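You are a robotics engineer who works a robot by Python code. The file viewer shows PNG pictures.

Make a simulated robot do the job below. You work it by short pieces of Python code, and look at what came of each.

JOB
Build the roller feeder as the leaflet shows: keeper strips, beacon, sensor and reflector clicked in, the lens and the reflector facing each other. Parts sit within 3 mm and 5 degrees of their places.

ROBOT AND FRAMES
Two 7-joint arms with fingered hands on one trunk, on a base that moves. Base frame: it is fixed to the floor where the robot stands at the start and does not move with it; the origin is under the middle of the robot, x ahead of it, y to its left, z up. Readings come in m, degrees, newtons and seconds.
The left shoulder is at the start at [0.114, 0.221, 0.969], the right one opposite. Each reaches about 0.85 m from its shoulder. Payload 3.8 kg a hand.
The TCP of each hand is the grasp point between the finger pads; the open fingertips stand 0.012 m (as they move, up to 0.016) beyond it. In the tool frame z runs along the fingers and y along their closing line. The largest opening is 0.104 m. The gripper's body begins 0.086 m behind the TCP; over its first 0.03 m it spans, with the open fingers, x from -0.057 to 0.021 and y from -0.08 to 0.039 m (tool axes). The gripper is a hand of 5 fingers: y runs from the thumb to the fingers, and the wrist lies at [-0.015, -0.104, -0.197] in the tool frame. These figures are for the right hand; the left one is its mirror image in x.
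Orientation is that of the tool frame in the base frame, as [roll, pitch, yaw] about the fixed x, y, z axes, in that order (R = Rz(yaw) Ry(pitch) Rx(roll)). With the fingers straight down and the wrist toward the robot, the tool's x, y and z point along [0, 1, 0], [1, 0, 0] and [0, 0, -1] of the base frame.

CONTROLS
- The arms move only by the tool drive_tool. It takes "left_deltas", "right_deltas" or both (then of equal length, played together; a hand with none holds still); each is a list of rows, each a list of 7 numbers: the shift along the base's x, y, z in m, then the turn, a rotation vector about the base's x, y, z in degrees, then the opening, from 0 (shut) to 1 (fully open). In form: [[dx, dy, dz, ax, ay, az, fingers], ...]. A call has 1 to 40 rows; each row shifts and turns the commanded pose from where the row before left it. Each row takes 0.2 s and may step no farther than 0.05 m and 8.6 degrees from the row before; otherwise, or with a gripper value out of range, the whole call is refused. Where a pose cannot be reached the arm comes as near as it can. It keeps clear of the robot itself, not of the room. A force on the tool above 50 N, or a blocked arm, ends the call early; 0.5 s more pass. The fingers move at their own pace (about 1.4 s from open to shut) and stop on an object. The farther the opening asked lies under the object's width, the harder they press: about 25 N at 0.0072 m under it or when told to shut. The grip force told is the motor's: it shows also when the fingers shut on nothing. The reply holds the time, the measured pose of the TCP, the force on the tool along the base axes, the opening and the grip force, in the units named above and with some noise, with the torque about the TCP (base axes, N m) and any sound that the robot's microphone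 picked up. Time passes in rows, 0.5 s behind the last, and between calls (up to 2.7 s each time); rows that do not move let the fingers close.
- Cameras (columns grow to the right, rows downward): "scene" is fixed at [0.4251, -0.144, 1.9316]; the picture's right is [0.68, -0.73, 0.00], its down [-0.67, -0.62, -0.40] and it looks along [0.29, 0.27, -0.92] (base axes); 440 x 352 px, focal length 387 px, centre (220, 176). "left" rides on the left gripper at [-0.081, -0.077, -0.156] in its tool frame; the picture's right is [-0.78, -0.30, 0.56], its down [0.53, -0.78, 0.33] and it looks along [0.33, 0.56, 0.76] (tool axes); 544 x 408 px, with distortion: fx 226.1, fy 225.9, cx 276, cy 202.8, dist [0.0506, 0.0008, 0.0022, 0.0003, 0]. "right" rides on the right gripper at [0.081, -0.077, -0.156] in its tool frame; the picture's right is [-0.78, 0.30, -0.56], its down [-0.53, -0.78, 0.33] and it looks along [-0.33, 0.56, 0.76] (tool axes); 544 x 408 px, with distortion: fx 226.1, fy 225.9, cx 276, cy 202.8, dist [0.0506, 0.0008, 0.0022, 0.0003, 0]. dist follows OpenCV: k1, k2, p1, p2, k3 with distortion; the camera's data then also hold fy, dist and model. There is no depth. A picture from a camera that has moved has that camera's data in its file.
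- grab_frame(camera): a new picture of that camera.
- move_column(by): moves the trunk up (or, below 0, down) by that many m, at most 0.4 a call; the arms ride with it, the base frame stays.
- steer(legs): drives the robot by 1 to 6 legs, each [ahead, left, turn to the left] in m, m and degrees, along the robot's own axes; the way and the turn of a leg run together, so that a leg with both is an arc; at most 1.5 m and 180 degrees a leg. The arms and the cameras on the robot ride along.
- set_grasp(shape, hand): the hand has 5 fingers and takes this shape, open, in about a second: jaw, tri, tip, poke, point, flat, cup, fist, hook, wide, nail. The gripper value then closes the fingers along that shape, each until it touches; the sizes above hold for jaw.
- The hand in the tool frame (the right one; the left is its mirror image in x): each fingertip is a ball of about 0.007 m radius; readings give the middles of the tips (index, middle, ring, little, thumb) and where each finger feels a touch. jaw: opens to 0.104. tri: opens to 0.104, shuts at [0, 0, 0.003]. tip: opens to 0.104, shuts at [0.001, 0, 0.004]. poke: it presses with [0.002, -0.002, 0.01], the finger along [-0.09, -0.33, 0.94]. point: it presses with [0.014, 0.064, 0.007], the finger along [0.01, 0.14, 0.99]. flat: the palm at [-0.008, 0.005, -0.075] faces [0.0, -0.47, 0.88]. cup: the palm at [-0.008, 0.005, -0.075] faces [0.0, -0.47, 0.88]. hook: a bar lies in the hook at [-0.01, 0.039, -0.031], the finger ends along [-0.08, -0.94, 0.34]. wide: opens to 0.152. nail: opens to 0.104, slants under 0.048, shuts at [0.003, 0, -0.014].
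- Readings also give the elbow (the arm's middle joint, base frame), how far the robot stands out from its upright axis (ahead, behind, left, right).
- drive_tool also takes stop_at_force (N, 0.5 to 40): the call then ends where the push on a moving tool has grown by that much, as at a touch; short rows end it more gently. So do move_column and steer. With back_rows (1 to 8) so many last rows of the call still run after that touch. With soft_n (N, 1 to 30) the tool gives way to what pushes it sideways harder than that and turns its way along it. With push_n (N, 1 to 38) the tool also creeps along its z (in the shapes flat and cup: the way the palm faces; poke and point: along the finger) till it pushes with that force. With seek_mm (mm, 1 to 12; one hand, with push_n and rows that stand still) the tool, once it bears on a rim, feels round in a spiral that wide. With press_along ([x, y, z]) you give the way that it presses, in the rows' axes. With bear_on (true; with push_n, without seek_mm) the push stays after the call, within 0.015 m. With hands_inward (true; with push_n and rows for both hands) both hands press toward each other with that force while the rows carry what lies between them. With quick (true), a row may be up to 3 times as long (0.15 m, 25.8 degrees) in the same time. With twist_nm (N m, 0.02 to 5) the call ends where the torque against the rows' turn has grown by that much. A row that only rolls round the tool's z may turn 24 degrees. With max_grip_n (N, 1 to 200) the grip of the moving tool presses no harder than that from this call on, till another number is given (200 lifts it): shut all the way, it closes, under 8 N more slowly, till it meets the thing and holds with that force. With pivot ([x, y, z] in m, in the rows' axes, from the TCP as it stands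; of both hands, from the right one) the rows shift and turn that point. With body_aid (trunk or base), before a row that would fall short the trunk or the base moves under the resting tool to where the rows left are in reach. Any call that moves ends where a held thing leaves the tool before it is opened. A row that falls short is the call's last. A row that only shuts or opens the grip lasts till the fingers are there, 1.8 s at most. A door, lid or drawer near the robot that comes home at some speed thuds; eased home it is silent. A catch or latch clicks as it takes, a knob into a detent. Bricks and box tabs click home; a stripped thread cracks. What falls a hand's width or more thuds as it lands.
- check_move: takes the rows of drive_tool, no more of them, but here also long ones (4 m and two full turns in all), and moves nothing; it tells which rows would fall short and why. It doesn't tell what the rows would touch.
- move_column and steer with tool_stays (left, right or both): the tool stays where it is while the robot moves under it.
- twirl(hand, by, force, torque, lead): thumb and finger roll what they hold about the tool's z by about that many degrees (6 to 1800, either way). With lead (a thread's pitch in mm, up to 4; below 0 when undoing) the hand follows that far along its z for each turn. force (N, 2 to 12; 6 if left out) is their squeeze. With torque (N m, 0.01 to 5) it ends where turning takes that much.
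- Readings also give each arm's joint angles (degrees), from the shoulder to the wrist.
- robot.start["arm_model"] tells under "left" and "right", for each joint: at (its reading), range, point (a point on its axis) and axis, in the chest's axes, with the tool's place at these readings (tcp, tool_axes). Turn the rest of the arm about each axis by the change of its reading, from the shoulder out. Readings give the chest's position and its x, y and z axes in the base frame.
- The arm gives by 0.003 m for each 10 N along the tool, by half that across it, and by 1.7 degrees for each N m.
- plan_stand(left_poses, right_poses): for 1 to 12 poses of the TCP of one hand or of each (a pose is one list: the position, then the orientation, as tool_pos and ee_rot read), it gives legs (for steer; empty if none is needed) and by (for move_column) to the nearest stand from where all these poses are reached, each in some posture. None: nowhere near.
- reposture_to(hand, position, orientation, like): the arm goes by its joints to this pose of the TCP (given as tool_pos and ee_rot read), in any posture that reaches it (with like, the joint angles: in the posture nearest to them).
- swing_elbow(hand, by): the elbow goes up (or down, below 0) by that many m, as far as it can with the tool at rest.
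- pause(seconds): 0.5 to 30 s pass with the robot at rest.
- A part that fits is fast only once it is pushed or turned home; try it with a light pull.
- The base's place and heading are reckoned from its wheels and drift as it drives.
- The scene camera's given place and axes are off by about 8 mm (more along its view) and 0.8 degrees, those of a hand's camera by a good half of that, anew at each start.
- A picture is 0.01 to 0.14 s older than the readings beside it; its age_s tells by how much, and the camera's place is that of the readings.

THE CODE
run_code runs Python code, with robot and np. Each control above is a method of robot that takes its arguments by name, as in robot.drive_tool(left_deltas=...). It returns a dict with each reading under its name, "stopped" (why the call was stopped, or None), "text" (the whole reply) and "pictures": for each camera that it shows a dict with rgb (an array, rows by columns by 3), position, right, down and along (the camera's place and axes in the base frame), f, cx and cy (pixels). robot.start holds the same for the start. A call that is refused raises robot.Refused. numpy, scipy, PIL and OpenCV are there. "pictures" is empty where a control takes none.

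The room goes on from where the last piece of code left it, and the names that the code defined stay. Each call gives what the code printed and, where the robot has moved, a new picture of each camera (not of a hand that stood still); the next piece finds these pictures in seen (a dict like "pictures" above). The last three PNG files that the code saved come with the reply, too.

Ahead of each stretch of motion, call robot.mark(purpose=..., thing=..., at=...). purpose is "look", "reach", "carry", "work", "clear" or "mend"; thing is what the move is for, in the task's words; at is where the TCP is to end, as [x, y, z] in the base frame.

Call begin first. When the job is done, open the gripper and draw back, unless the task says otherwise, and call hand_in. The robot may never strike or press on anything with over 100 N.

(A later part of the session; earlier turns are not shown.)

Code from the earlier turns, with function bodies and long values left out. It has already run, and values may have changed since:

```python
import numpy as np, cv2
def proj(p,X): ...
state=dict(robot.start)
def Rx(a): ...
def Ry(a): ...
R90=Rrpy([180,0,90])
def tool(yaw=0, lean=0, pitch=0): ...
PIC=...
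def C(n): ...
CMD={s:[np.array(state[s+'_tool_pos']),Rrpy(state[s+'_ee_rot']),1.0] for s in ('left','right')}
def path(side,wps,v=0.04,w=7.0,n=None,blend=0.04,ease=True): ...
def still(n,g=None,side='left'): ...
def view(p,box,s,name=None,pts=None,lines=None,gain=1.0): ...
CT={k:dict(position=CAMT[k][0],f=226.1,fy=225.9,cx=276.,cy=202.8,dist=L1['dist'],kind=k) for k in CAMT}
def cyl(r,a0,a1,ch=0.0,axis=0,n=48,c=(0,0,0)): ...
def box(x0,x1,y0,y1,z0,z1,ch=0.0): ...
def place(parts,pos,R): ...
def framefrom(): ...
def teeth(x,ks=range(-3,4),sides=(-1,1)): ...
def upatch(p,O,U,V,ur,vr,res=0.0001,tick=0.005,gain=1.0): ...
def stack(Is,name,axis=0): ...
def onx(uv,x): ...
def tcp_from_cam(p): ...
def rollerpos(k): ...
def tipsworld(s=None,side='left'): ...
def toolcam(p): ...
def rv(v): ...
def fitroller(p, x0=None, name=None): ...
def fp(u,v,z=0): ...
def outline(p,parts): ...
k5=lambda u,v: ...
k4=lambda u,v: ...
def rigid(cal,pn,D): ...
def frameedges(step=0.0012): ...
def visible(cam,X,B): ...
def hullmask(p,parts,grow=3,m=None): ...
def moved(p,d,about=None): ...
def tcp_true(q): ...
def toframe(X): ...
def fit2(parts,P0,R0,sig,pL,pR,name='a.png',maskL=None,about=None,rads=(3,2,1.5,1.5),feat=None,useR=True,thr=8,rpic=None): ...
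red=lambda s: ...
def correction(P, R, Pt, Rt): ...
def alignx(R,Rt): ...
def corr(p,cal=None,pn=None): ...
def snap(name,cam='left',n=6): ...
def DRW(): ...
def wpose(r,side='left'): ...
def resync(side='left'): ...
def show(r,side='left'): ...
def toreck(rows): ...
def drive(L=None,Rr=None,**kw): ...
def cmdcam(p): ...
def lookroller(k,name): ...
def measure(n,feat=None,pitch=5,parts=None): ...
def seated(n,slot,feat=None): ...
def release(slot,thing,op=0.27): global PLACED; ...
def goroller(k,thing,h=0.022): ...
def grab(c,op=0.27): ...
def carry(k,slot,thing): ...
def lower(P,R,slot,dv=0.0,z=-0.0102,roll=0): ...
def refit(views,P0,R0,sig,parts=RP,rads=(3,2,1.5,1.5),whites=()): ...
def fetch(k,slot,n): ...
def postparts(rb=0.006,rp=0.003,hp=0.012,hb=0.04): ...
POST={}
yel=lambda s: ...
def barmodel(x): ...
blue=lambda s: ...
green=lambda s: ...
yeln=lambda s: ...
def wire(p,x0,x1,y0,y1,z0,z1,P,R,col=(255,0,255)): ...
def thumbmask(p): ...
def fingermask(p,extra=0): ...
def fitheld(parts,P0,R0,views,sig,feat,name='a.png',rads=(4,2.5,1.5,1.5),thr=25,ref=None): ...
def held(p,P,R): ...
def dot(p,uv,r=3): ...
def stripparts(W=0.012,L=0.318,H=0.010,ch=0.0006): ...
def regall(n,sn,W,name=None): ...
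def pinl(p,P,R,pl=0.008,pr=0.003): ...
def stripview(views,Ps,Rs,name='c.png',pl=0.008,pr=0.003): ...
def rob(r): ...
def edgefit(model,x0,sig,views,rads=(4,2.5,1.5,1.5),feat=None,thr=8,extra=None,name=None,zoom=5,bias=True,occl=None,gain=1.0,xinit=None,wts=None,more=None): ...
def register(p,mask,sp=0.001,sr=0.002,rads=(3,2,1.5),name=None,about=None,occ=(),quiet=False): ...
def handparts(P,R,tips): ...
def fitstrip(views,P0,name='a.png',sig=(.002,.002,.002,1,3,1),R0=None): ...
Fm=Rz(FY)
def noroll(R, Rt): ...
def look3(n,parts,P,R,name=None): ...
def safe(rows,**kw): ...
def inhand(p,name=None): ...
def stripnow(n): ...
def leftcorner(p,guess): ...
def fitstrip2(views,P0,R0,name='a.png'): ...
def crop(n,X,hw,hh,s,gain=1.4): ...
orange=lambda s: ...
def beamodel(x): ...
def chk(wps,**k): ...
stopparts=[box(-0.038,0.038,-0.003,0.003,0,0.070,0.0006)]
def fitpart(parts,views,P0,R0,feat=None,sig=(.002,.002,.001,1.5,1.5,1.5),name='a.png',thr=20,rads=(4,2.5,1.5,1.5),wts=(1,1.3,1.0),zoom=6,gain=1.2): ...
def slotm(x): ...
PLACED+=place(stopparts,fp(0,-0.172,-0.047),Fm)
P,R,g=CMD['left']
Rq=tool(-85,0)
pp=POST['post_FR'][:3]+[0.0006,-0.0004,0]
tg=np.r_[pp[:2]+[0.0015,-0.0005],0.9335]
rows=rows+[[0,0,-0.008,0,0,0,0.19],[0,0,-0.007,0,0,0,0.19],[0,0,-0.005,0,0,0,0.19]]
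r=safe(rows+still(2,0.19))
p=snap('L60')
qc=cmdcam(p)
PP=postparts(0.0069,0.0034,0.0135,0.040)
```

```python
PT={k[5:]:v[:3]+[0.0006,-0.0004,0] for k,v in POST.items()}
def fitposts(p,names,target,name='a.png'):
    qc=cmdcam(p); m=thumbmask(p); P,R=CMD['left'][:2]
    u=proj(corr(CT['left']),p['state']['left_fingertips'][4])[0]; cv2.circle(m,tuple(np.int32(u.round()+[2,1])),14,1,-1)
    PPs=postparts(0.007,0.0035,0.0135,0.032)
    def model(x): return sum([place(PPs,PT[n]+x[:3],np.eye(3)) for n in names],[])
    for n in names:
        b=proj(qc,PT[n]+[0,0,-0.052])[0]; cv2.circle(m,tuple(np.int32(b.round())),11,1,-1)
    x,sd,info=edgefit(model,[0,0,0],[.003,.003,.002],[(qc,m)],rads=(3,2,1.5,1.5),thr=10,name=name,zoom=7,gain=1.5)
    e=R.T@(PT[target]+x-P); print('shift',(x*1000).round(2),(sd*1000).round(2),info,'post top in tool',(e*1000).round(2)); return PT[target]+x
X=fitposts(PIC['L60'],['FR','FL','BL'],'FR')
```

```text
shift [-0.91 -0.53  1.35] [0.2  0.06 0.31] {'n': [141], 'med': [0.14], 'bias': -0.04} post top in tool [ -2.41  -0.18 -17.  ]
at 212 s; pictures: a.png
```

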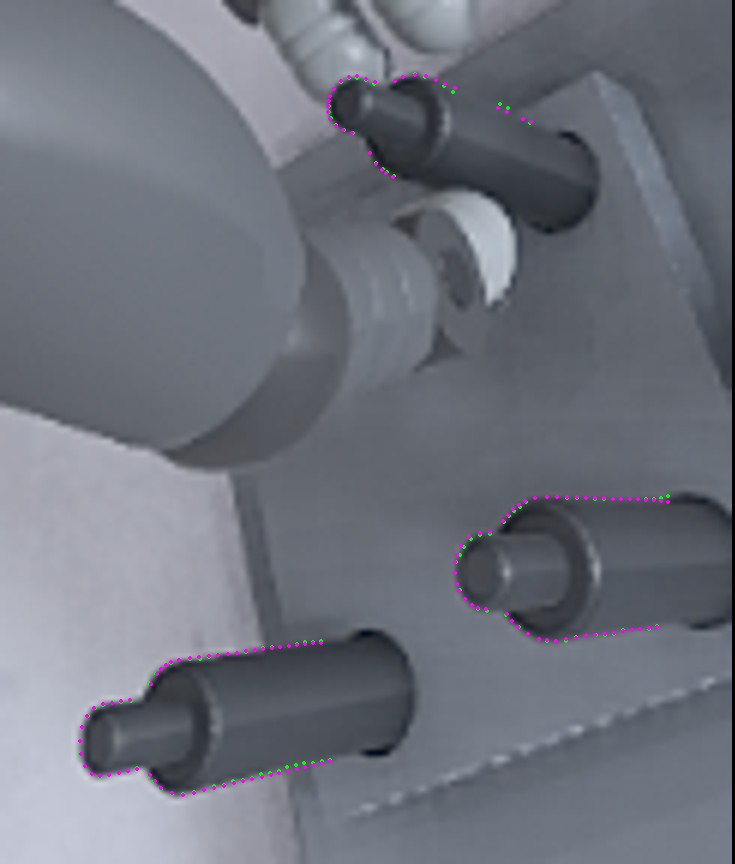

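```python
P,R,g=CMD['left']; d=R@np.array([-0.0022,-0.0011,0.0006])
robot.mark(purpose='reach',thing='post',at=[float(v) for v in P+d])
r=safe([[*d.tolist(),0,0,0,0.19],[0,0,0,0,0,0,0]]+still(2,0),max_grip_n=8)
print(r['left_fingertips'])
def postinhand(p,name='a.png',L=0.0545,hb=None,mask=None):
    q=toolcam(p); m=thumbmask(p) if mask is None else mask
    PPs=postparts(0.007,0.0035,0.0135,L if hb is None else hb)
    R0=R90.T; P0=np.array([0,0.001,0.0037])
    f=lambda x:place([V+[0,0,0.0212] for V in PPs],P0+x[:3],rv([x[3],x[4],0])@R0)
    x,sd,info=edgefit(f,np.zeros(5),[.001,.001,.001,4,4],[(q,m)],rads=(4,2.5,1.5,1.5),thr=10,name=name,zoom=10,gain=1.5)
    print('in hand',(x[:3]*1000).round(2),x[3:].round(2),(sd[:3]*1000).round(2),sd[3:].round(2),info); return x
x=postinhand(snap('L61'),hb=0.036)
view(PIC['L61'],(230,190,340,290),9,'b.png',gain=1.5)
```

```text
t 213.9 stop None pos [0.8062 0.073  0.9315] err mm [ 0.8  1.4 -1.4] [ 0.1 -0.1 -0.1] F [0.38, 0.08, 0.21] T [-0.01, 0.03, -0.03] w 0.0077 gf 7.5 q [79, 64, -73, 70, 115, -72, -65] elb z 1.1359 base [0.1577, -0.0815, -20.0]
   {'left_touch': [[-0.0045, 0.0075, 0.0038], [0.0055, 0.0075, 0.0032], None, None, [0.0008, -0.0053, 0.0034]]}
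[[-0.0088, 0.0099, 0.0032], [0.0088, 0.0109, 0.0043], [0.026, -0.007, -0.0631], [0.0358, -0.0077, -0.0691], [0.0005, -0.0103, 0.0031]]
in hand [-1.33  0.59 -0.06] [ 8.94 -5.28] [0.41 0.45 0.8 ] [0.65 0.62] {'n': [44], 'med': [0.2], 'bias': 0.03}
at 214 s; pictures: scene, left, a.png, b.png
```

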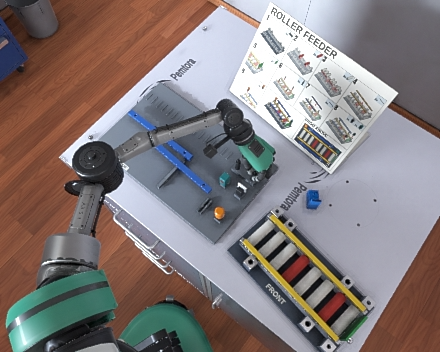

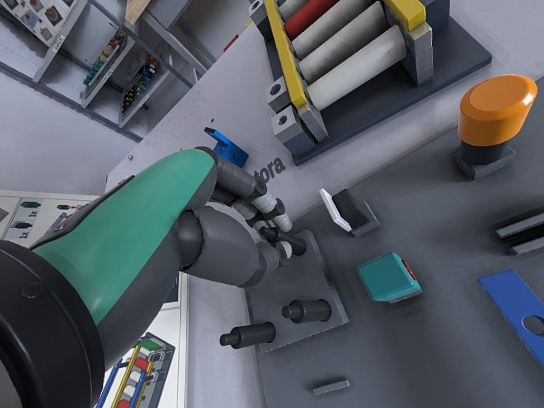

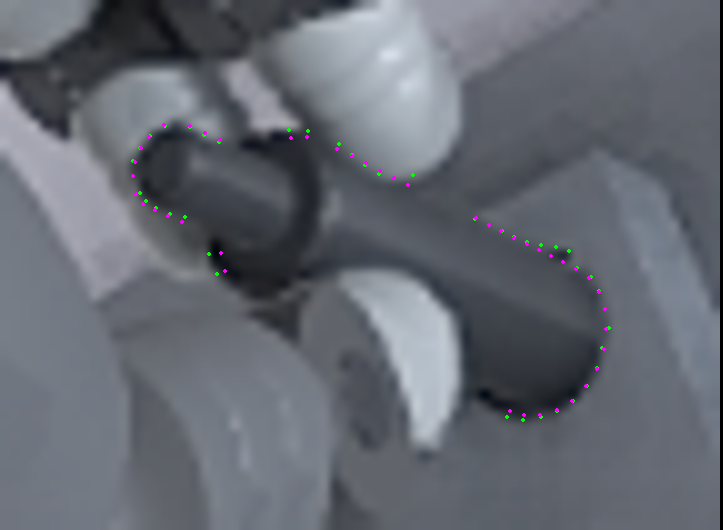

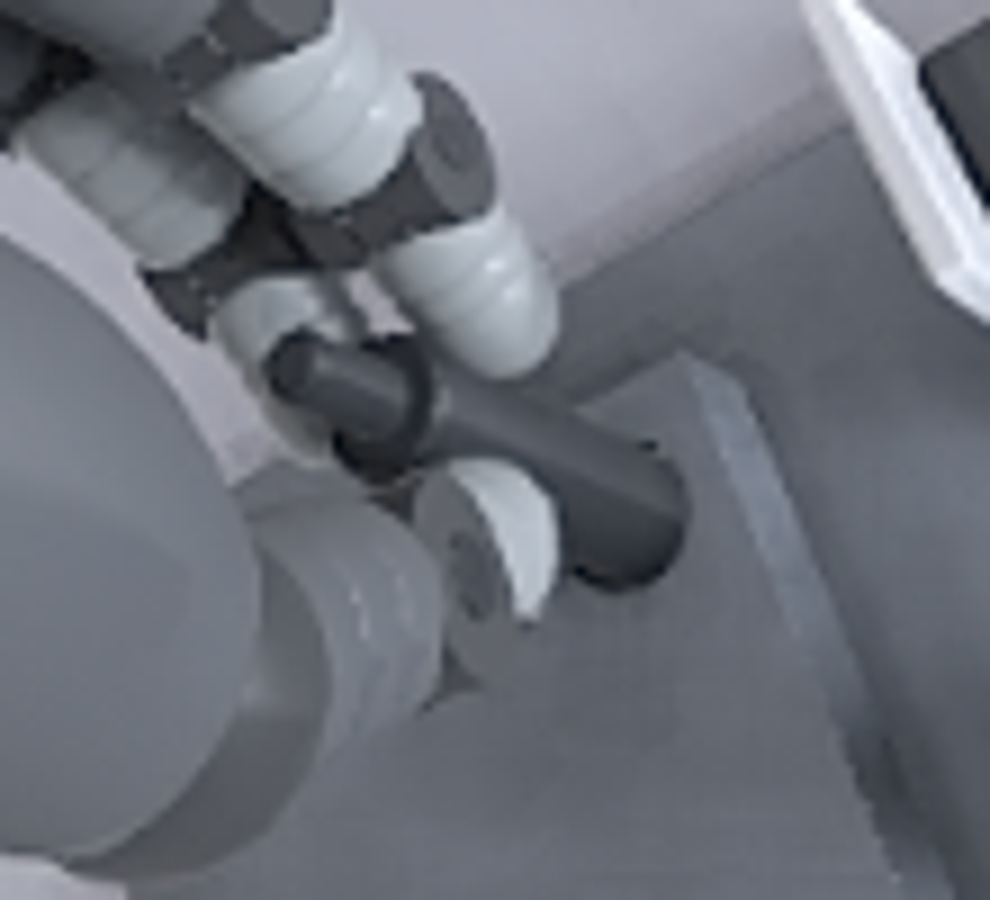

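```python
SOCK={'BR':(0.074,-0.090),'FR':(-0.074,-0.090),'FL':(-0.074,0.110),'BL':(0.074,0.110)}
P,R,g=CMD['left']; s=SOCK['BR']; tg=fp(*s,0.059)
robot.mark(purpose='carry',thing='post',at=[float(v) for v in tg])
rows=path('left',[(P+[0,0,0.085],R,0),(np.r_[tg[:2],1.017],R,0),(tg,R,0)],v=0.033,blend=0.025)
print(len(rows)); r=safe(rows+still(3))
def postm(L=0.0545): return [cyl(0.007,0,L,0.0005,axis=2,n=32),cyl(0.0035,L-0.001,L+0.0135,0.0005,axis=2,n=16)]
P,R=wpose(state); P0=P+[0,0,-0.0505]
views=look3(62,postm(),P0,Fm)
ims=[]
for q,m in views:
    u=proj(q,P0+[0,0,0.025])[0]; h=int(0.05*q['f']/np.linalg.norm(q['position']-P0)); ims.append(view(q,(u[0]-h,u[1]-h,u[0]+h,u[1]+h),int(300/h),lines=outline(q,place(postm(),P0,Fm)),gain=1.5))
stack(ims,'a.png',1)
```

```text
17
t 218.0 stop None pos [ 0.7407 -0.2951  0.9871] err mm [-1.5  0.8 -2. ] [ 0.1 -0.1 -0.1] F [0.49, -0.05, -0.08] T [0.0, 0.02, 0.01] w 0.0077 gf 7.8 q [92, 21, -79, 64, 97, -62, -26] elb z 1.1536 base [0.1576, -0.0815, -20.0]
   {'left_touch': [[-0.0051, 0.0057, 0.003], [0.0048, 0.0069, 0.0029], None, None, [0.0014, -0.0049, 0.0027]]}
reg left mm [-0.7   0.06 -0.75] deg [ 0.   -0.   -0.01] sd [0.13 0.17 0.3 ] n 348 med 0.16
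reg right mm [ 0.41 -0.99 -0.46] deg [-0.04 -0.01 -0.01] sd [0.45 0.46 0.55] n 494 med 0.17
reg scene mm [-0.    0.09  0.  ] deg [ 0. -0. -0.] sd [0.36 0.33 0.48] n 345 med 0.29
at 218 s; pictures: scene, left, a.png
```

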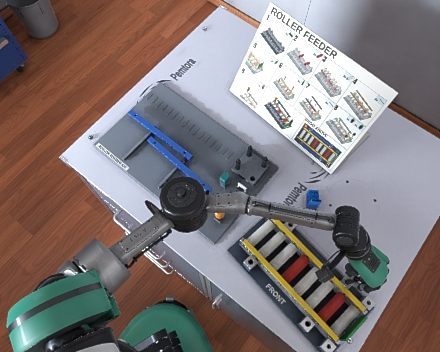

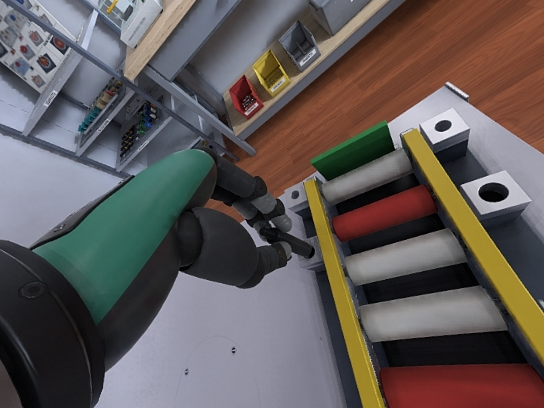

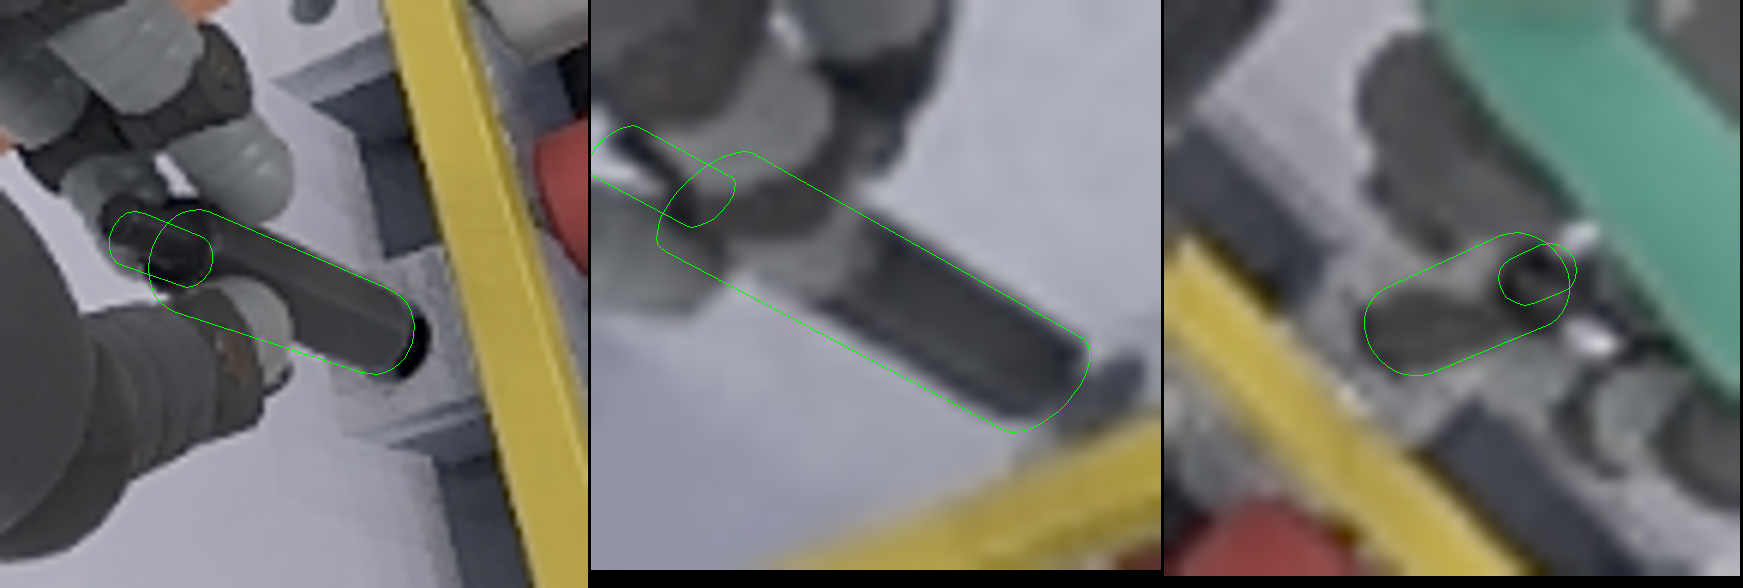

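```python
def tipmask(p,m,r=12):
    m=m.copy(); ct=corr(CT['left'])
    u=proj(ct,p['state']['left_fingertips'][4])[0]; cv2.circle(m,tuple(np.int32(u.round()+[2,1])),r+2,1,-1)
    return m
def fitpost(views,P0,R0=None,L=0.0545,sL=0.003,name='a.png',rads=(4,2.5,1.5,1.5),zmin=None):
    R0=Fm if R0 is None else R0
    vv=[(views[0][0],tipmask(views[0][0],views[0][1])),views[1],views[2]]
    strips=place(stripparts(0.012,0.319,0.0105),fp(-0.05,0,0),Fm)+place(stripparts(0.012,0.319,0.0105),fp(0.05,0,0),Fm)
    if toframe(P0)[0]>0: vv=[(q,hullmask(q,strips[1:],1,m)) if i>0 else (q,m) for i,(q,m) in enumerate(vv)]
    f=lambda x:place(postm(x[5]),P0+Fm@x[:3],R0@rv([x[3],x[4],0]))
    x,sd,info=edgefit(f,[0,0,0,0,0,L],[.002,.002,.002,3,3,sL],vv,rads=rads,thr=10,name=name,zoom=10,gain=1.5,wts=[1,1.2,0.8])
    P,R=P0+Fm@x[:3],R0@rv([x[3],x[4],0]); ax=Fm.T@R[:,2]
    print('post bottom',(toframe(P)*1000).round(2),'top leans (u,v) deg',np.degrees(ax[:2]).round(2),'L',round(x[5]*1000,2),'sd',(sd[:3]*1000).round(2),sd[3:5].round(2),round(sd[5]*1000,2),info)
    print('  grip point',(toframe(P+R[:,2]*(x[5]-0.008))*1000).round(2),'tcp',(toframe(tcp_true(views[0][0])[0])*1000).round(2))
    return P,R
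Ps,Rs=fitpost(views,P0)
```

```text
post bottom [ 72.15 -88.98   1.33] top leans (u,v) deg [ 1.15 -2.84] L 60.37 sd [0.27 0.23 0.79] [0.42 0.5 ] 1.07 {'n': [68, 29, 7], 'med': [0.14, 0.14, 0.15], 'bias': -0.09}
  grip point [ 73.2  -91.58  53.62] tcp [ 72.68 -88.82  57.23]
at 218 s; pictures: a.png
```

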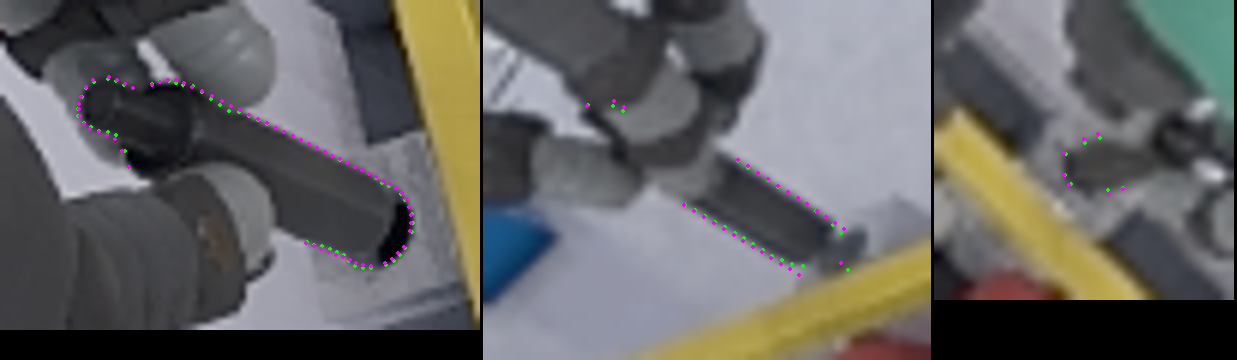

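```python
def fitpost(views,P0,s,R0=None,L=0.0545,sL=0.001,name='a.png',rads=(3,2,1.5,1.5),nofoot=False):
    R0=Fm if R0 is None else R0
    vv=[(views[0][0],tipmask(views[0][0],views[0][1])),views[1],views[2]]
    strips=place(stripparts(0.012,0.319,0.0105),fp(0.05,0,0),Fm)
    if toframe(P0)[0]>0: vv=[(q,hullmask(q,strips,1,m)) if i>0 else (q,m) for i,(q,m) in enumerate(vv)]
    def footmask(q,m):
        return hullmask(q,[cyl(0.0078,-0.0025,-0.0015,axis=2,n=24)+fp(*s,0)],1,m)
    vv=[(q,footmask(q,m)) if i!=1 or nofoot else (q,m) for i,(q,m) in enumerate(vv)]
    f=lambda x:place(postm(x[5]),P0+Fm@x[:3],R0@rv([x[3],x[4],0]))
    x=[0,0,0,0,0,L]
    x,sd,info=edgefit(f,x,[.002,.002,.001,3,3,sL],vv,rads=rads,thr=10,name=name,zoom=10,gain=1.5,wts=[1,1.2,0.8])
    P,R=P0+Fm@x[:3],R0@rv([x[3],x[4],0]); ax=Fm.T@R[:,2]
    print('post bottom',(toframe(P)*1000).round(2),'top leans (u,v) deg',np.degrees(ax[:2]).round(2),'L',round(x[5]*1000,2),'sd',(sd[:3]*1000).round(2),sd[3:5].round(2),round(sd[5]*1000,2),info)
    print('  grip point',(toframe(P+R[:,2]*(x[5]-0.008))*1000).round(2),'tcp',(toframe(tcp_true(views[0][0])[0])*1000).round(2))
    return P,R
Ps,Rs=fitpost(views,P0,SOCK['BR'],R0=Fm@Rx(2))
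qL=views[0][0]
circ=lambda s,r,z:fp(*s,z)+r*np.c_[np.cos(np.linspace(0,6.3,40)),np.sin(np.linspace(0,6.3,40)),np.zeros(40)]
stack([view(qL,(250,215,330,280),12,lines=outline(qL,place(postm(),Ps,Rs))+[(proj(qL,circ(SOCK['BR'],0.0074,-0.002)),(255,0,255))],gain=1.6),view(qL,(280,225,330,280),14,gain=1.6)],'b.png',1)
```

```text
post bottom [ 72.51 -89.6    7.45] top leans (u,v) deg [ 0.72 -2.36] L 54.56 sd [0.26 0.24 0.64] [0.42 0.49] 0.69 {'n': [47, 30], 'med': [0.1, 0.08], 'bias': -0.1}
  grip point [ 73.1  -91.51  53.96] tcp [ 72.68 -88.82  57.23]
at 218 s; pictures: a.png, b.png
```

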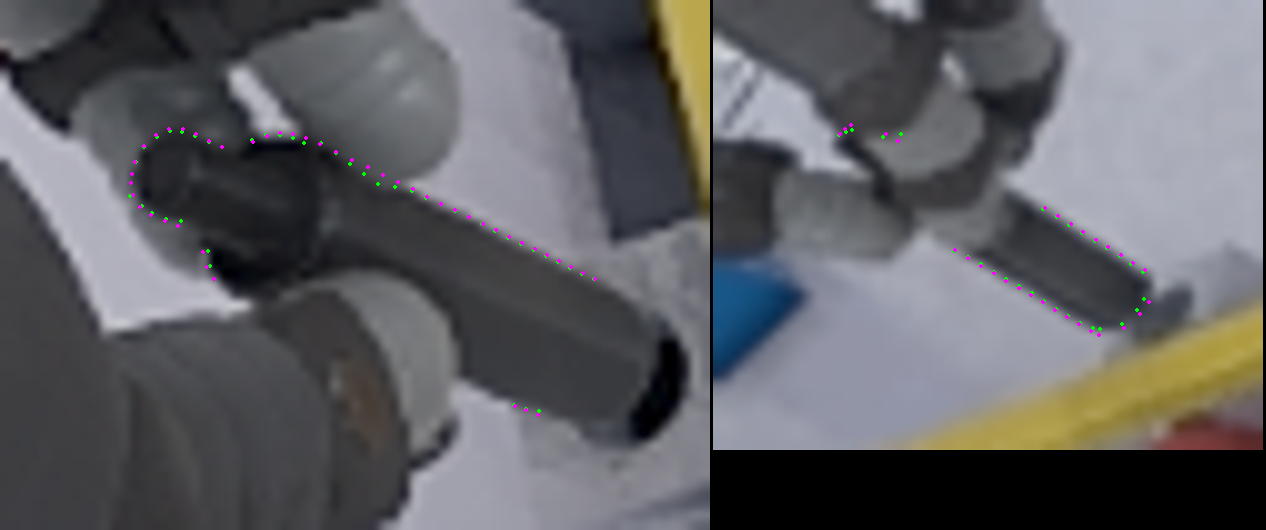

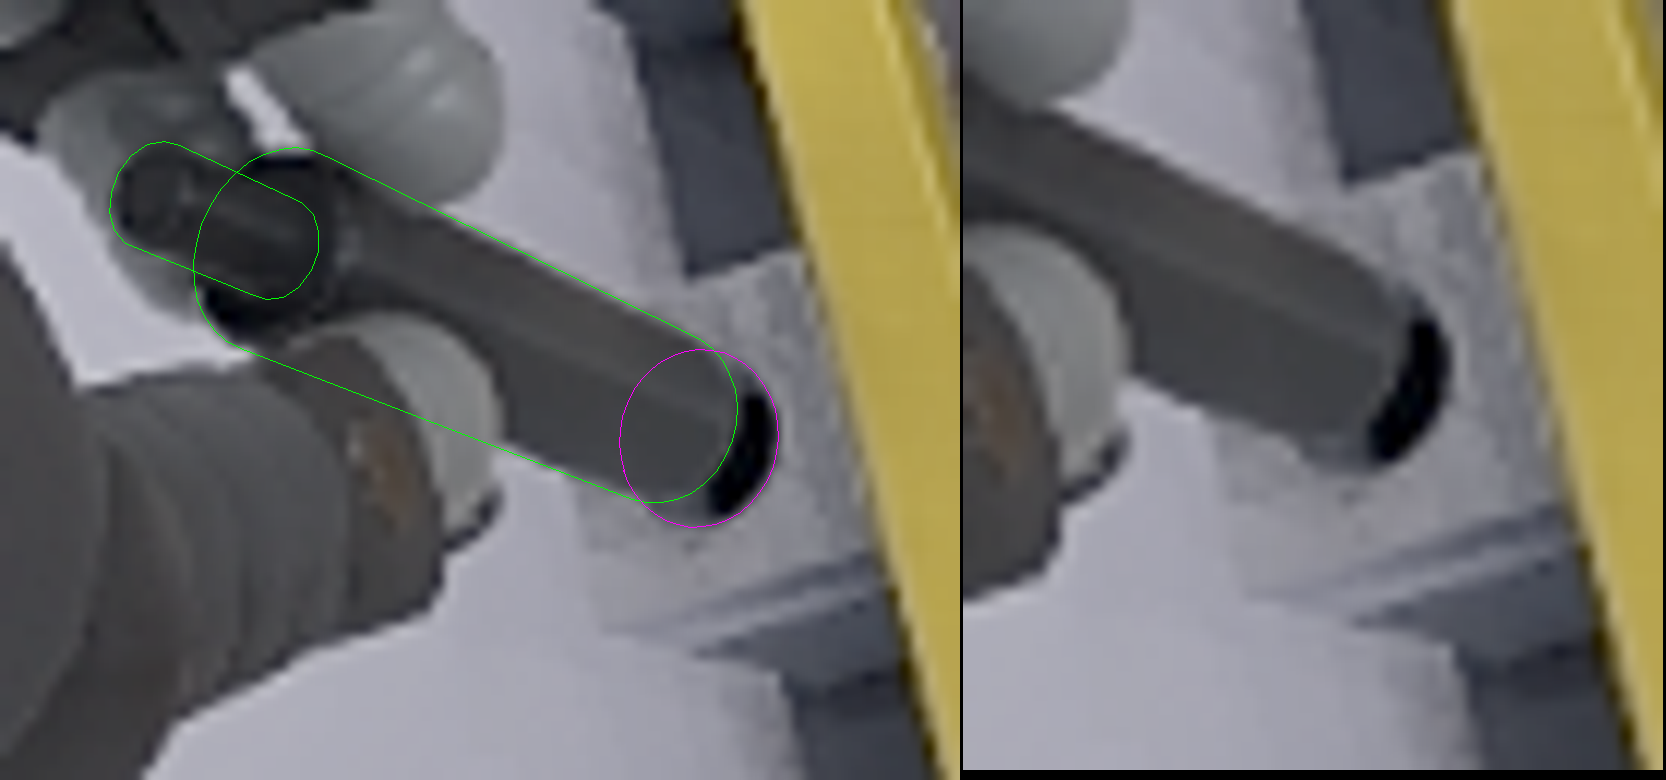

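```python
def upright(R):
    a=R[:,2]; c=np.cross(a,[0,0,1]); n=np.linalg.norm(c); return (cv2.Rodrigues(c/max(n,1e-9)*np.arcsin(n))[0]@R)
Pt=fp(*s,0.001); Ph,Rh=correction(Ps,Rs,Pt,upright(Rs))
robot.mark(purpose='carry',thing='post',at=[float(v) for v in Ph])
r=safe(path('left',[(Ph,Rh,0)],n=3)+still(2))
views=look3(63,postm(),Pt,Fm)
Ps,Rs=fitpost(views,Pt,s,nofoot=True)
def postview(views,Ps,Rs,s):
    qL=views[0][0]; qR=views[1][0]; u=proj(qR,Ps)[0]
    stack([view(qL,(250,215,330,280),10,lines=outline(qL,place(postm(),Ps,Rs))+[(proj(qL,circ(s,0.0074,-0.002)),(255,0,255))],gain=1.6),view(qL,(280,225,330,280),10,gain=1.6),view(qR,(u[0]-25,u[1]-25,u[0]+15,u[1]+15),10,gain=1.3)],'b.png',1)
postview(views,Ps,Rs,s)
```

```text
t 219.1 stop None pos [ 0.7418 -0.2941  0.9813] err mm [-1.4  0.2 -1.3] [ 0.3  0.  -0.1] F [-0.12, 0.03, 0.07] T [-0.02, 0.03, 0.01] w 0.0077 gf 7.8 q [90, 23, -79, 66, 97, -60, -27] elb z 1.1448 base [0.1577, -0.0815, -20.0]
   {'left_touch': [[-0.0044, 0.0057, 0.0042], [0.0041, 0.0076, 0.0032], None, None, [0.0011, -0.0055, 0.0031]]}
reg left mm [ 0.73 -0.51 -0.77] deg [-0.01 -0.02 -0.02] sd [0.13 0.18 0.29] n 344 med 0.18
reg right mm [ 0.42 -0.89 -0.46] deg [-0.04 -0.01 -0.01] sd [0.46 0.46 0.56] n 470 med 0.16
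reg scene mm [-0.02  0.08  0.  ] deg [ 0.  0. -0.] sd [0.36 0.33 0.48] n 347 med 0.29
post bottom [ 74.64 -90.17   0.92] top leans (u,v) deg [-0.4   0.03] L 54.42 sd [0.3  0.29 0.74] [0.43 0.48] 0.74 {'n': [42, 27], 'med': [0.08, 0.07], 'bias': -0.08}
  grip point [ 74.32 -90.14  47.34] tcp [ 73.63 -87.61  50.46]
at 219 s; pictures: scene, left, a.png, b.png
```

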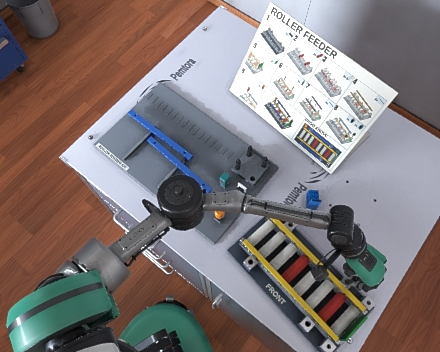

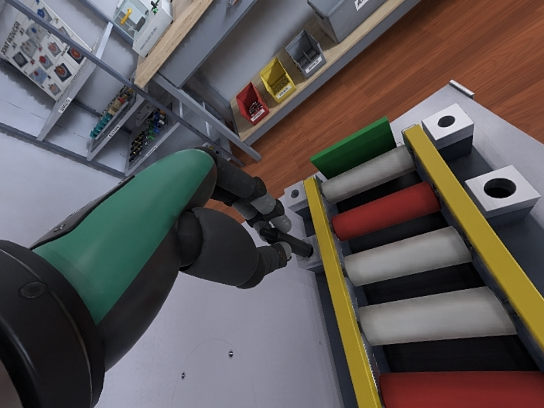

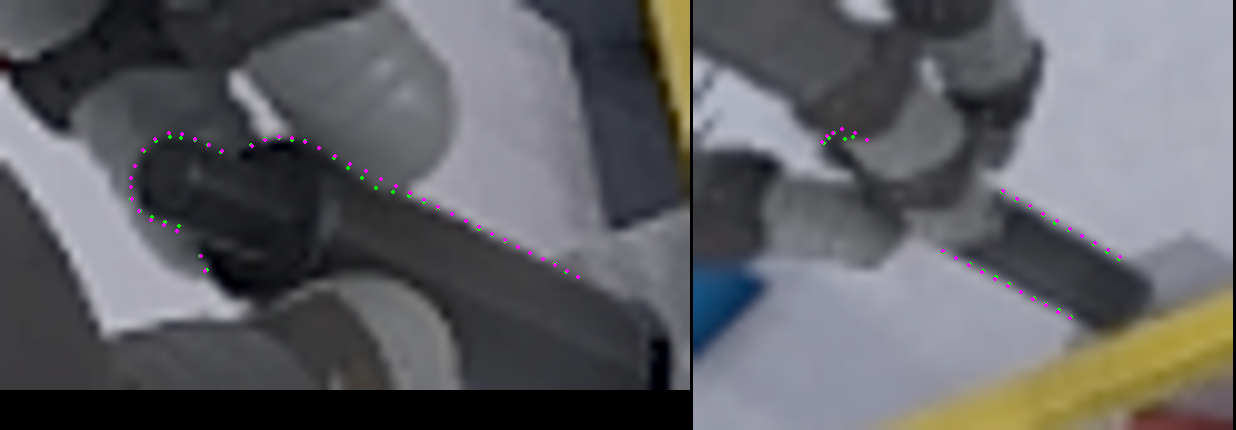

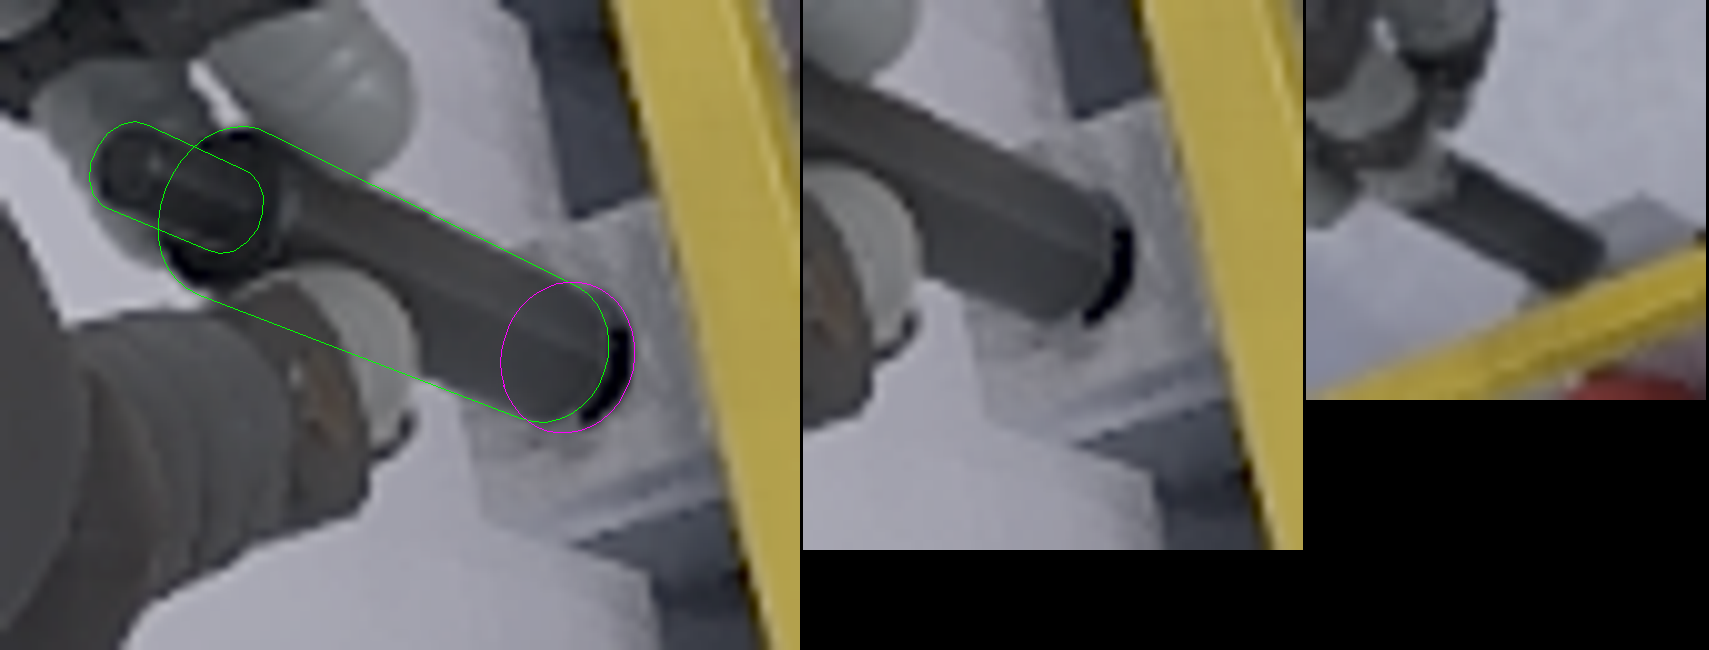

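```python
P,R,g=CMD['left']
robot.mark(purpose='carry',thing='post',at=[float(v) for v in P+[0,0,-0.02]])
rows=[[*(Fm@[-0.0003,0.0001,-0.0015]).tolist(),0,0,0,0]]+[[0,0,-0.0015,0,0,0,0]]*2+[[0,0,-0.0025,0,0,0,0]]*10
r=safe(rows,stop_at_force=4)
print(toframe(wpose(r)[0])*1000)
```

```text
t 221.9 stop stopped in row 11 (left hand): the force on the tool changed by as much as was asked; the commanded pose now lies on the row's line, as far along as the tool got pos [ 0.7423 -0.2933  0.9621] err mm [-0.6  0.9  9. ] [ 0.4 -0.2 -0.1] F [0.1, 0.8, 1.7] T [0.0, -0.02, 0.01] w 0.0078 gf 8.1 q [88, 23, -79, 66, 96, -58, -27] elb z 1.14 base [0.1577, -0.0815, -20.0]
   {'left_touch': [[-0.005, 0.005, 0.0032], [0.0052, 0.0071, 0.0037], None, None, [0.001, -0.0047, 0.0033]], 'stopped in row 11 (left hand)': "the force on the tool changed by as much as was asked; the commanded pose now lies on the row's line, as far along as the tool got"}
[ 73.8502 -87.3835  32.0403]
at 222 s; pictures: scene, left
```

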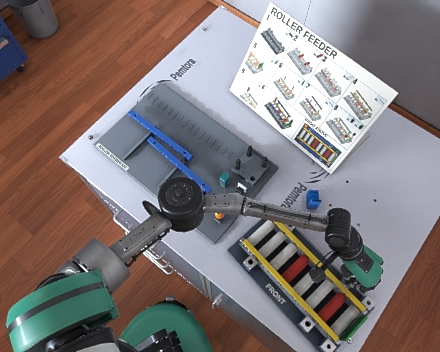

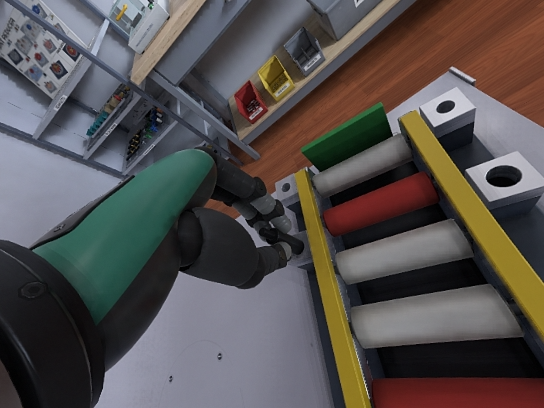

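```python
CMD['left'][0]=np.r_[CMD['left'][0][:2],wpose(state)[0][2]]
P,R,g=CMD['left']
robot.mark(purpose='clear',thing='post',at=[float(P[0]),float(P[1]),1.0])
r=drive([[0,0,0,0,0,0,0.19]])
P0=fp(*s,-0.018)
views=look3(64,postm(),P0,Fm)
def fitseated(views,s,z0=-0.018,name='a.png'):
    vv=[(views[0][0],tipmask(views[0][0],views[0][1])),views[1],views[2]]
    blk=[box(-0.013,0.013,-0.013,0.013,-0.047,-0.002)@Fm.T+fp(*s,0)]
    strips=place(stripparts(0.012,0.319,0.0105),fp(0.05,0,0),Fm)
    vv=[(q,hullmask(q,blk+(strips if s[0]>0 and i>0 else []),0,m) if i>0 else hullmask(q,[cyl(0.0078,-0.02,-0.0015,axis=2,n=24)+fp(*s,0)],1,m)) for i,(q,m) in enumerate(vv)]
    f=lambda x:place(postm(),fp(s[0]+x[0],s[1]+x[1],x[2]),Fm@rv([x[3],x[4],0]))
    x,sd,info=edgefit(f,[0,0,z0,0,0],[.0003,.0003,.003,2,2],vv,rads=(3,2,1.5,1.5),thr=10,name=name,zoom=10,gain=1.5,wts=[1,1.2,0.8])
    top=toframe(fp(s[0]+x[0],s[1]+x[1],x[2])+Fm@rv([x[3],x[4],0])@[0,0,0.068])
    print('seated',(x[:3]*1000).round(2),x[3:].round(2),'sd',(sd[:3]*1000).round(2),sd[3:].round(2),info,'top',(top*1000).round(1)); return x
x=fitseated(views,s)
```

```text
t 223.4 stop None pos [ 0.7428 -0.2941  0.9615] err mm [-0.1  0.1 -0.6] [ 0.3  0.1 -0.1] F [0.28, -0.14, 0.69] T [-0.02, 0.02, -0.01] w 0.0217 gf 0.0 q [88, 23, -79, 66, 96, -58, -27] elb z 1.14 base [0.1577, -0.0815, -20.0]
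reg left mm [-1.13 -0.52 -1.28] deg [ 0.   -0.01 -0.01] sd [0.1  0.18 0.26] n 381 med 0.19
reg right mm [ 0.38 -0.89 -0.43] deg [-0.04 -0.01 -0.  ] sd [0.46 0.46 0.56] n 485 med 0.16
reg scene mm [-0.02  0.08  0.  ] deg [ 0.  0. -0.] sd [0.36 0.33 0.48] n 336 med 0.3
seated [  0.04  -0.08 -17.42] [0.26 0.12] sd [0.27 0.26 0.41] [0.33 0.36] {'n': [44, 18], 'med': [0.1, 0.1], 'bias': -0.08} top [ 74.2 -90.4  50.6]
at 223 s; pictures: scene, left, a.png
```

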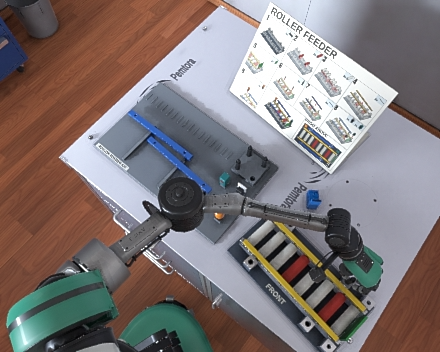

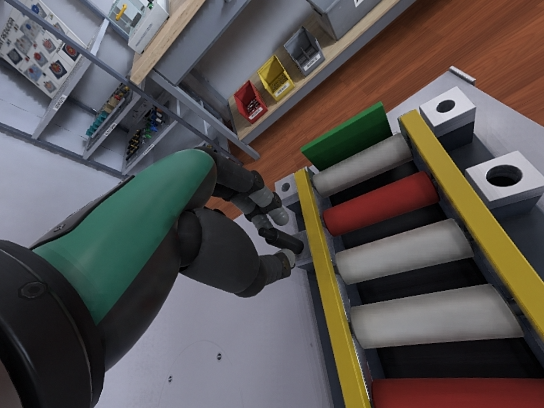

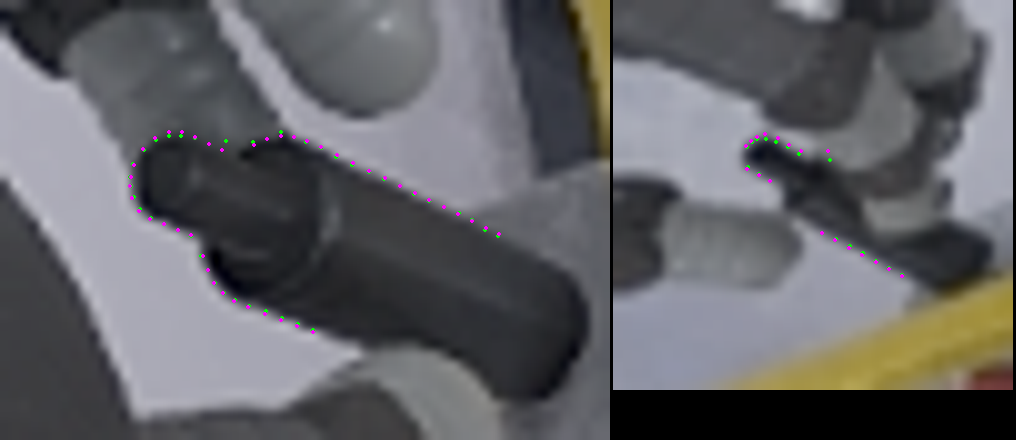

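```python
PLACED+=place(postm(),fp(*s,-0.0172),Fm)
def topost(name,left,n,off=(-0.0006,0.0004),R_=None,z=0.9330):
    P,R,g=CMD['left']; R_=Rq if R_ is None else R_
    tg=np.r_[PT[name][:2]+off,z]
    robot.mark(purpose='reach',thing='post',at=[float(v) for v in tg])
    rows=path('left',[(np.r_[P[:2],1.02],R,0.19),(tg+[0,0,0.075],R_,0.19),(tg+[0,0,0.02],R_,0.19)],v=0.04,blend=0.025)
    rows=rows+[[0,0,-0.008,0,0,0,0.19],[0,0,-0.007,0,0,0,0.19],[0,0,-0.005,0,0,0,0.19]]
    r=safe(rows+still(2,0.19)); p=snap('L%d'%n); return fitposts(p,left,name)
X=topost('BR',['BR','FL','BL'],65)
```

```text
t 227.5 stop None pos [0.8594 0.0749 0.9338] err mm [-1.1  0.5  0.8] [-0.1  0.2  0.1] F [0.11, 0.3, 0.1] T [-0.01, 0.02, 0.03] w 0.0217 gf 0.1 q [83, 50, -70, 45, 112, -80, -74] elb z 1.1354 base [0.1577, -0.0815, -20.0]
shift [-0.09  0.24 -0.17] [0.15 0.08 0.33] {'n': [117], 'med': [0.19], 'bias': -0.04} post top in tool [  0.49   0.21 -15.88]
at 228 s; pictures: scene, left, a.png
```

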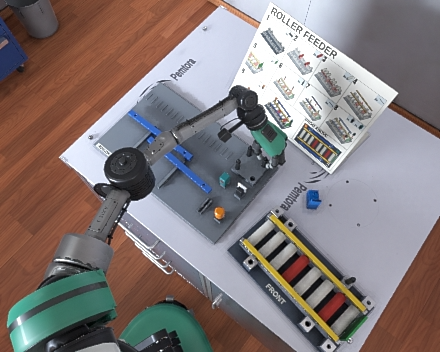

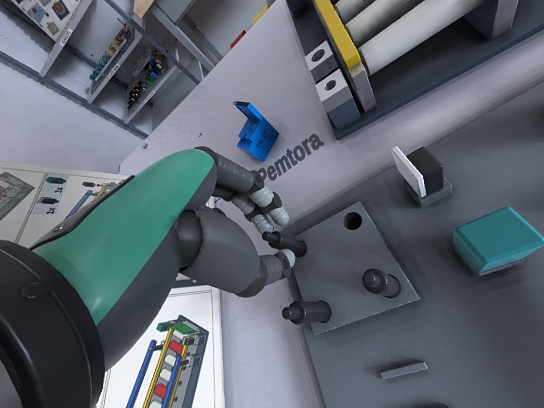

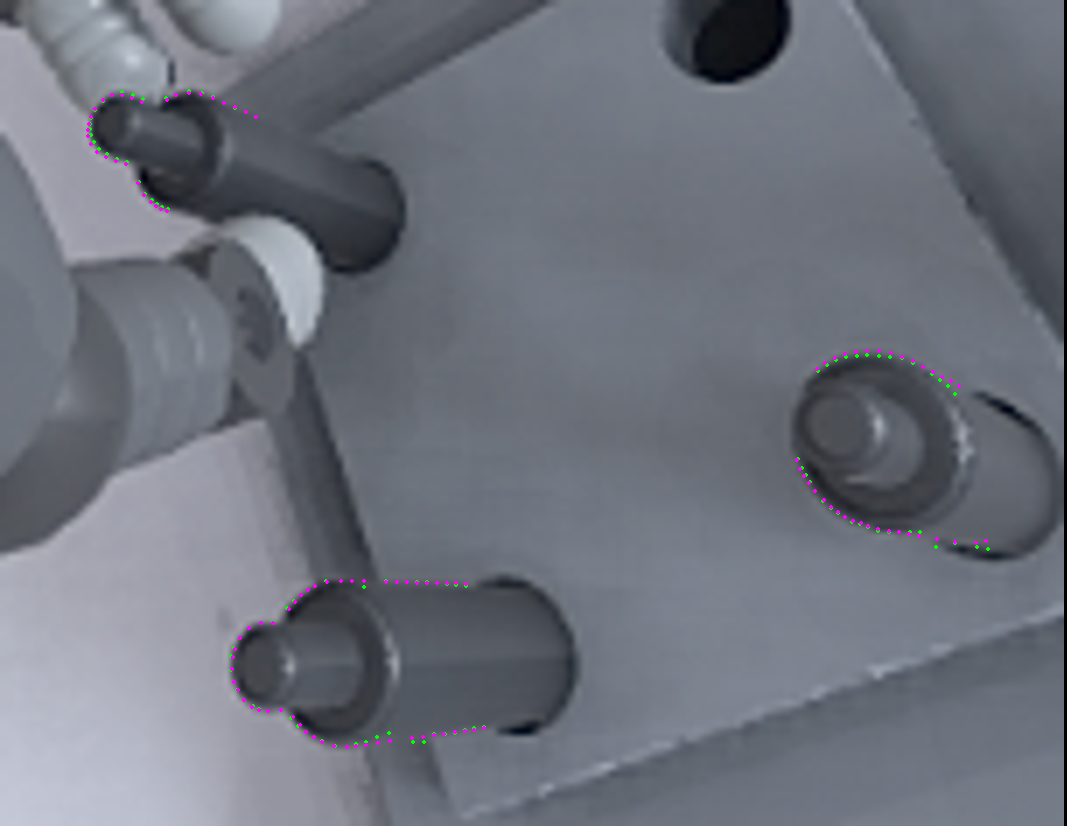

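```python
def grippost(X):
    P,R,g=CMD['left']; e=R.T@(X-P); d=R@(e-np.array([0.0001,0.0020,-0.0172]))
    robot.mark(purpose='reach',thing='post',at=[float(v) for v in P+d])
    r=safe([[*d.tolist(),0,0,0,0.19],[0,0,0,0,0,0,0]],max_grip_n=8)
    t=r.get('left_touch'); assert t and t[0] and t[1] and t[4] and r['left_width']>0.005, 'grasp'
    return r
def carrypost(s,n,zc=1.017,via=[]):
    P,R,g=CMD['left']; tg=fp(s[0]+0.0012,s[1]+0.001,0.058)
    robot.mark(purpose='carry',thing='post',at=[float(v) for v in tg])
    rows=path('left',[(np.r_[P[:2],zc],R,0)]+[(np.r_[w,zc],R,0) for w in via]+[(np.r_[tg[:2],zc],R,0),(tg,R,0)],v=0.033,blend=0.025)
    r=safe(rows+still(3))
    P,R=wpose(state); P0=P+R@[0,0.002,0.0500]
    views=look3(n,postm(),P0,Fm); Ps,Rs=fitpost(views,P0,s); postview(views,Ps,Rs,s); return Ps,Rs,views
grippost(X); s=SOCK['FR']
Ps,Rs,views=carrypost(s,66)
```

```text
t 228.8 stop None pos [0.8599 0.0768 0.9322] err mm [-0.8  0.6  0.5] [-0.1  0.2  0.1] F [-0.2, -0.6, 1.0] T [-0.03, -0.01, 0.01] w 0.0078 gf 3.7 q [83, 50, -70, 45, 113, -80, -75] elb z 1.1341 base [0.1577, -0.0815, -20.0]
   {'left_touch': [[-0.0032, 0.0041, 0.0045], [0.0048, 0.0056, 0.0037], None, None, [0.0012, -0.007, 0.0027]]}
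t 233.3 stop None pos [ 0.5947 -0.2803  0.9881] err mm [-1.5  0.4  0. ] [ 0.1 -0.1  0.1] F [-0.38, -0.02, -0.26] T [-0.01, -0.01, -0.01] w 0.0056 gf 8.1 q [89, 34, -82, 103, 83, -59, 5] elb z 1.1544 base [0.1576, -0.0815, -20.0]
   {'left_touch': [[-0.0043, 0.0043, 0.0038], [0.007, 0.0066, 0.0042], None, None, [0.0023, -0.0063, 0.0033]]}
reg left mm [ 0.33 -0.71 -0.05] deg [ 0.01  0.   -0.02] sd [0.27 0.32 0.6 ] n 202 med 0.19
reg right mm [ 0.36 -0.81 -0.48] deg [-0.05 -0.   -0.  ] sd [0.48 0.48 0.56] n 359 med 0.14
reg scene mm [ 0.08 -0.    0.02] deg [ 0. -0. -0.] sd [0.37 0.34 0.48] n 310 med 0.23
post bottom [-73.28 -88.38   7.27] top leans (u,v) deg [ 0.   -0.87] L 54.45 sd [0.2  0.24 0.48] [0.43 0.5 ] 0.65 {'n': [41, 34], 'med': [0.18, 0.13], 'bias': -0.01}
  grip point [-73.28 -89.09  53.71] tcp [-75.04 -88.62  57.12]
at 233 s; pictures: scene, left, a.png, b.png
```

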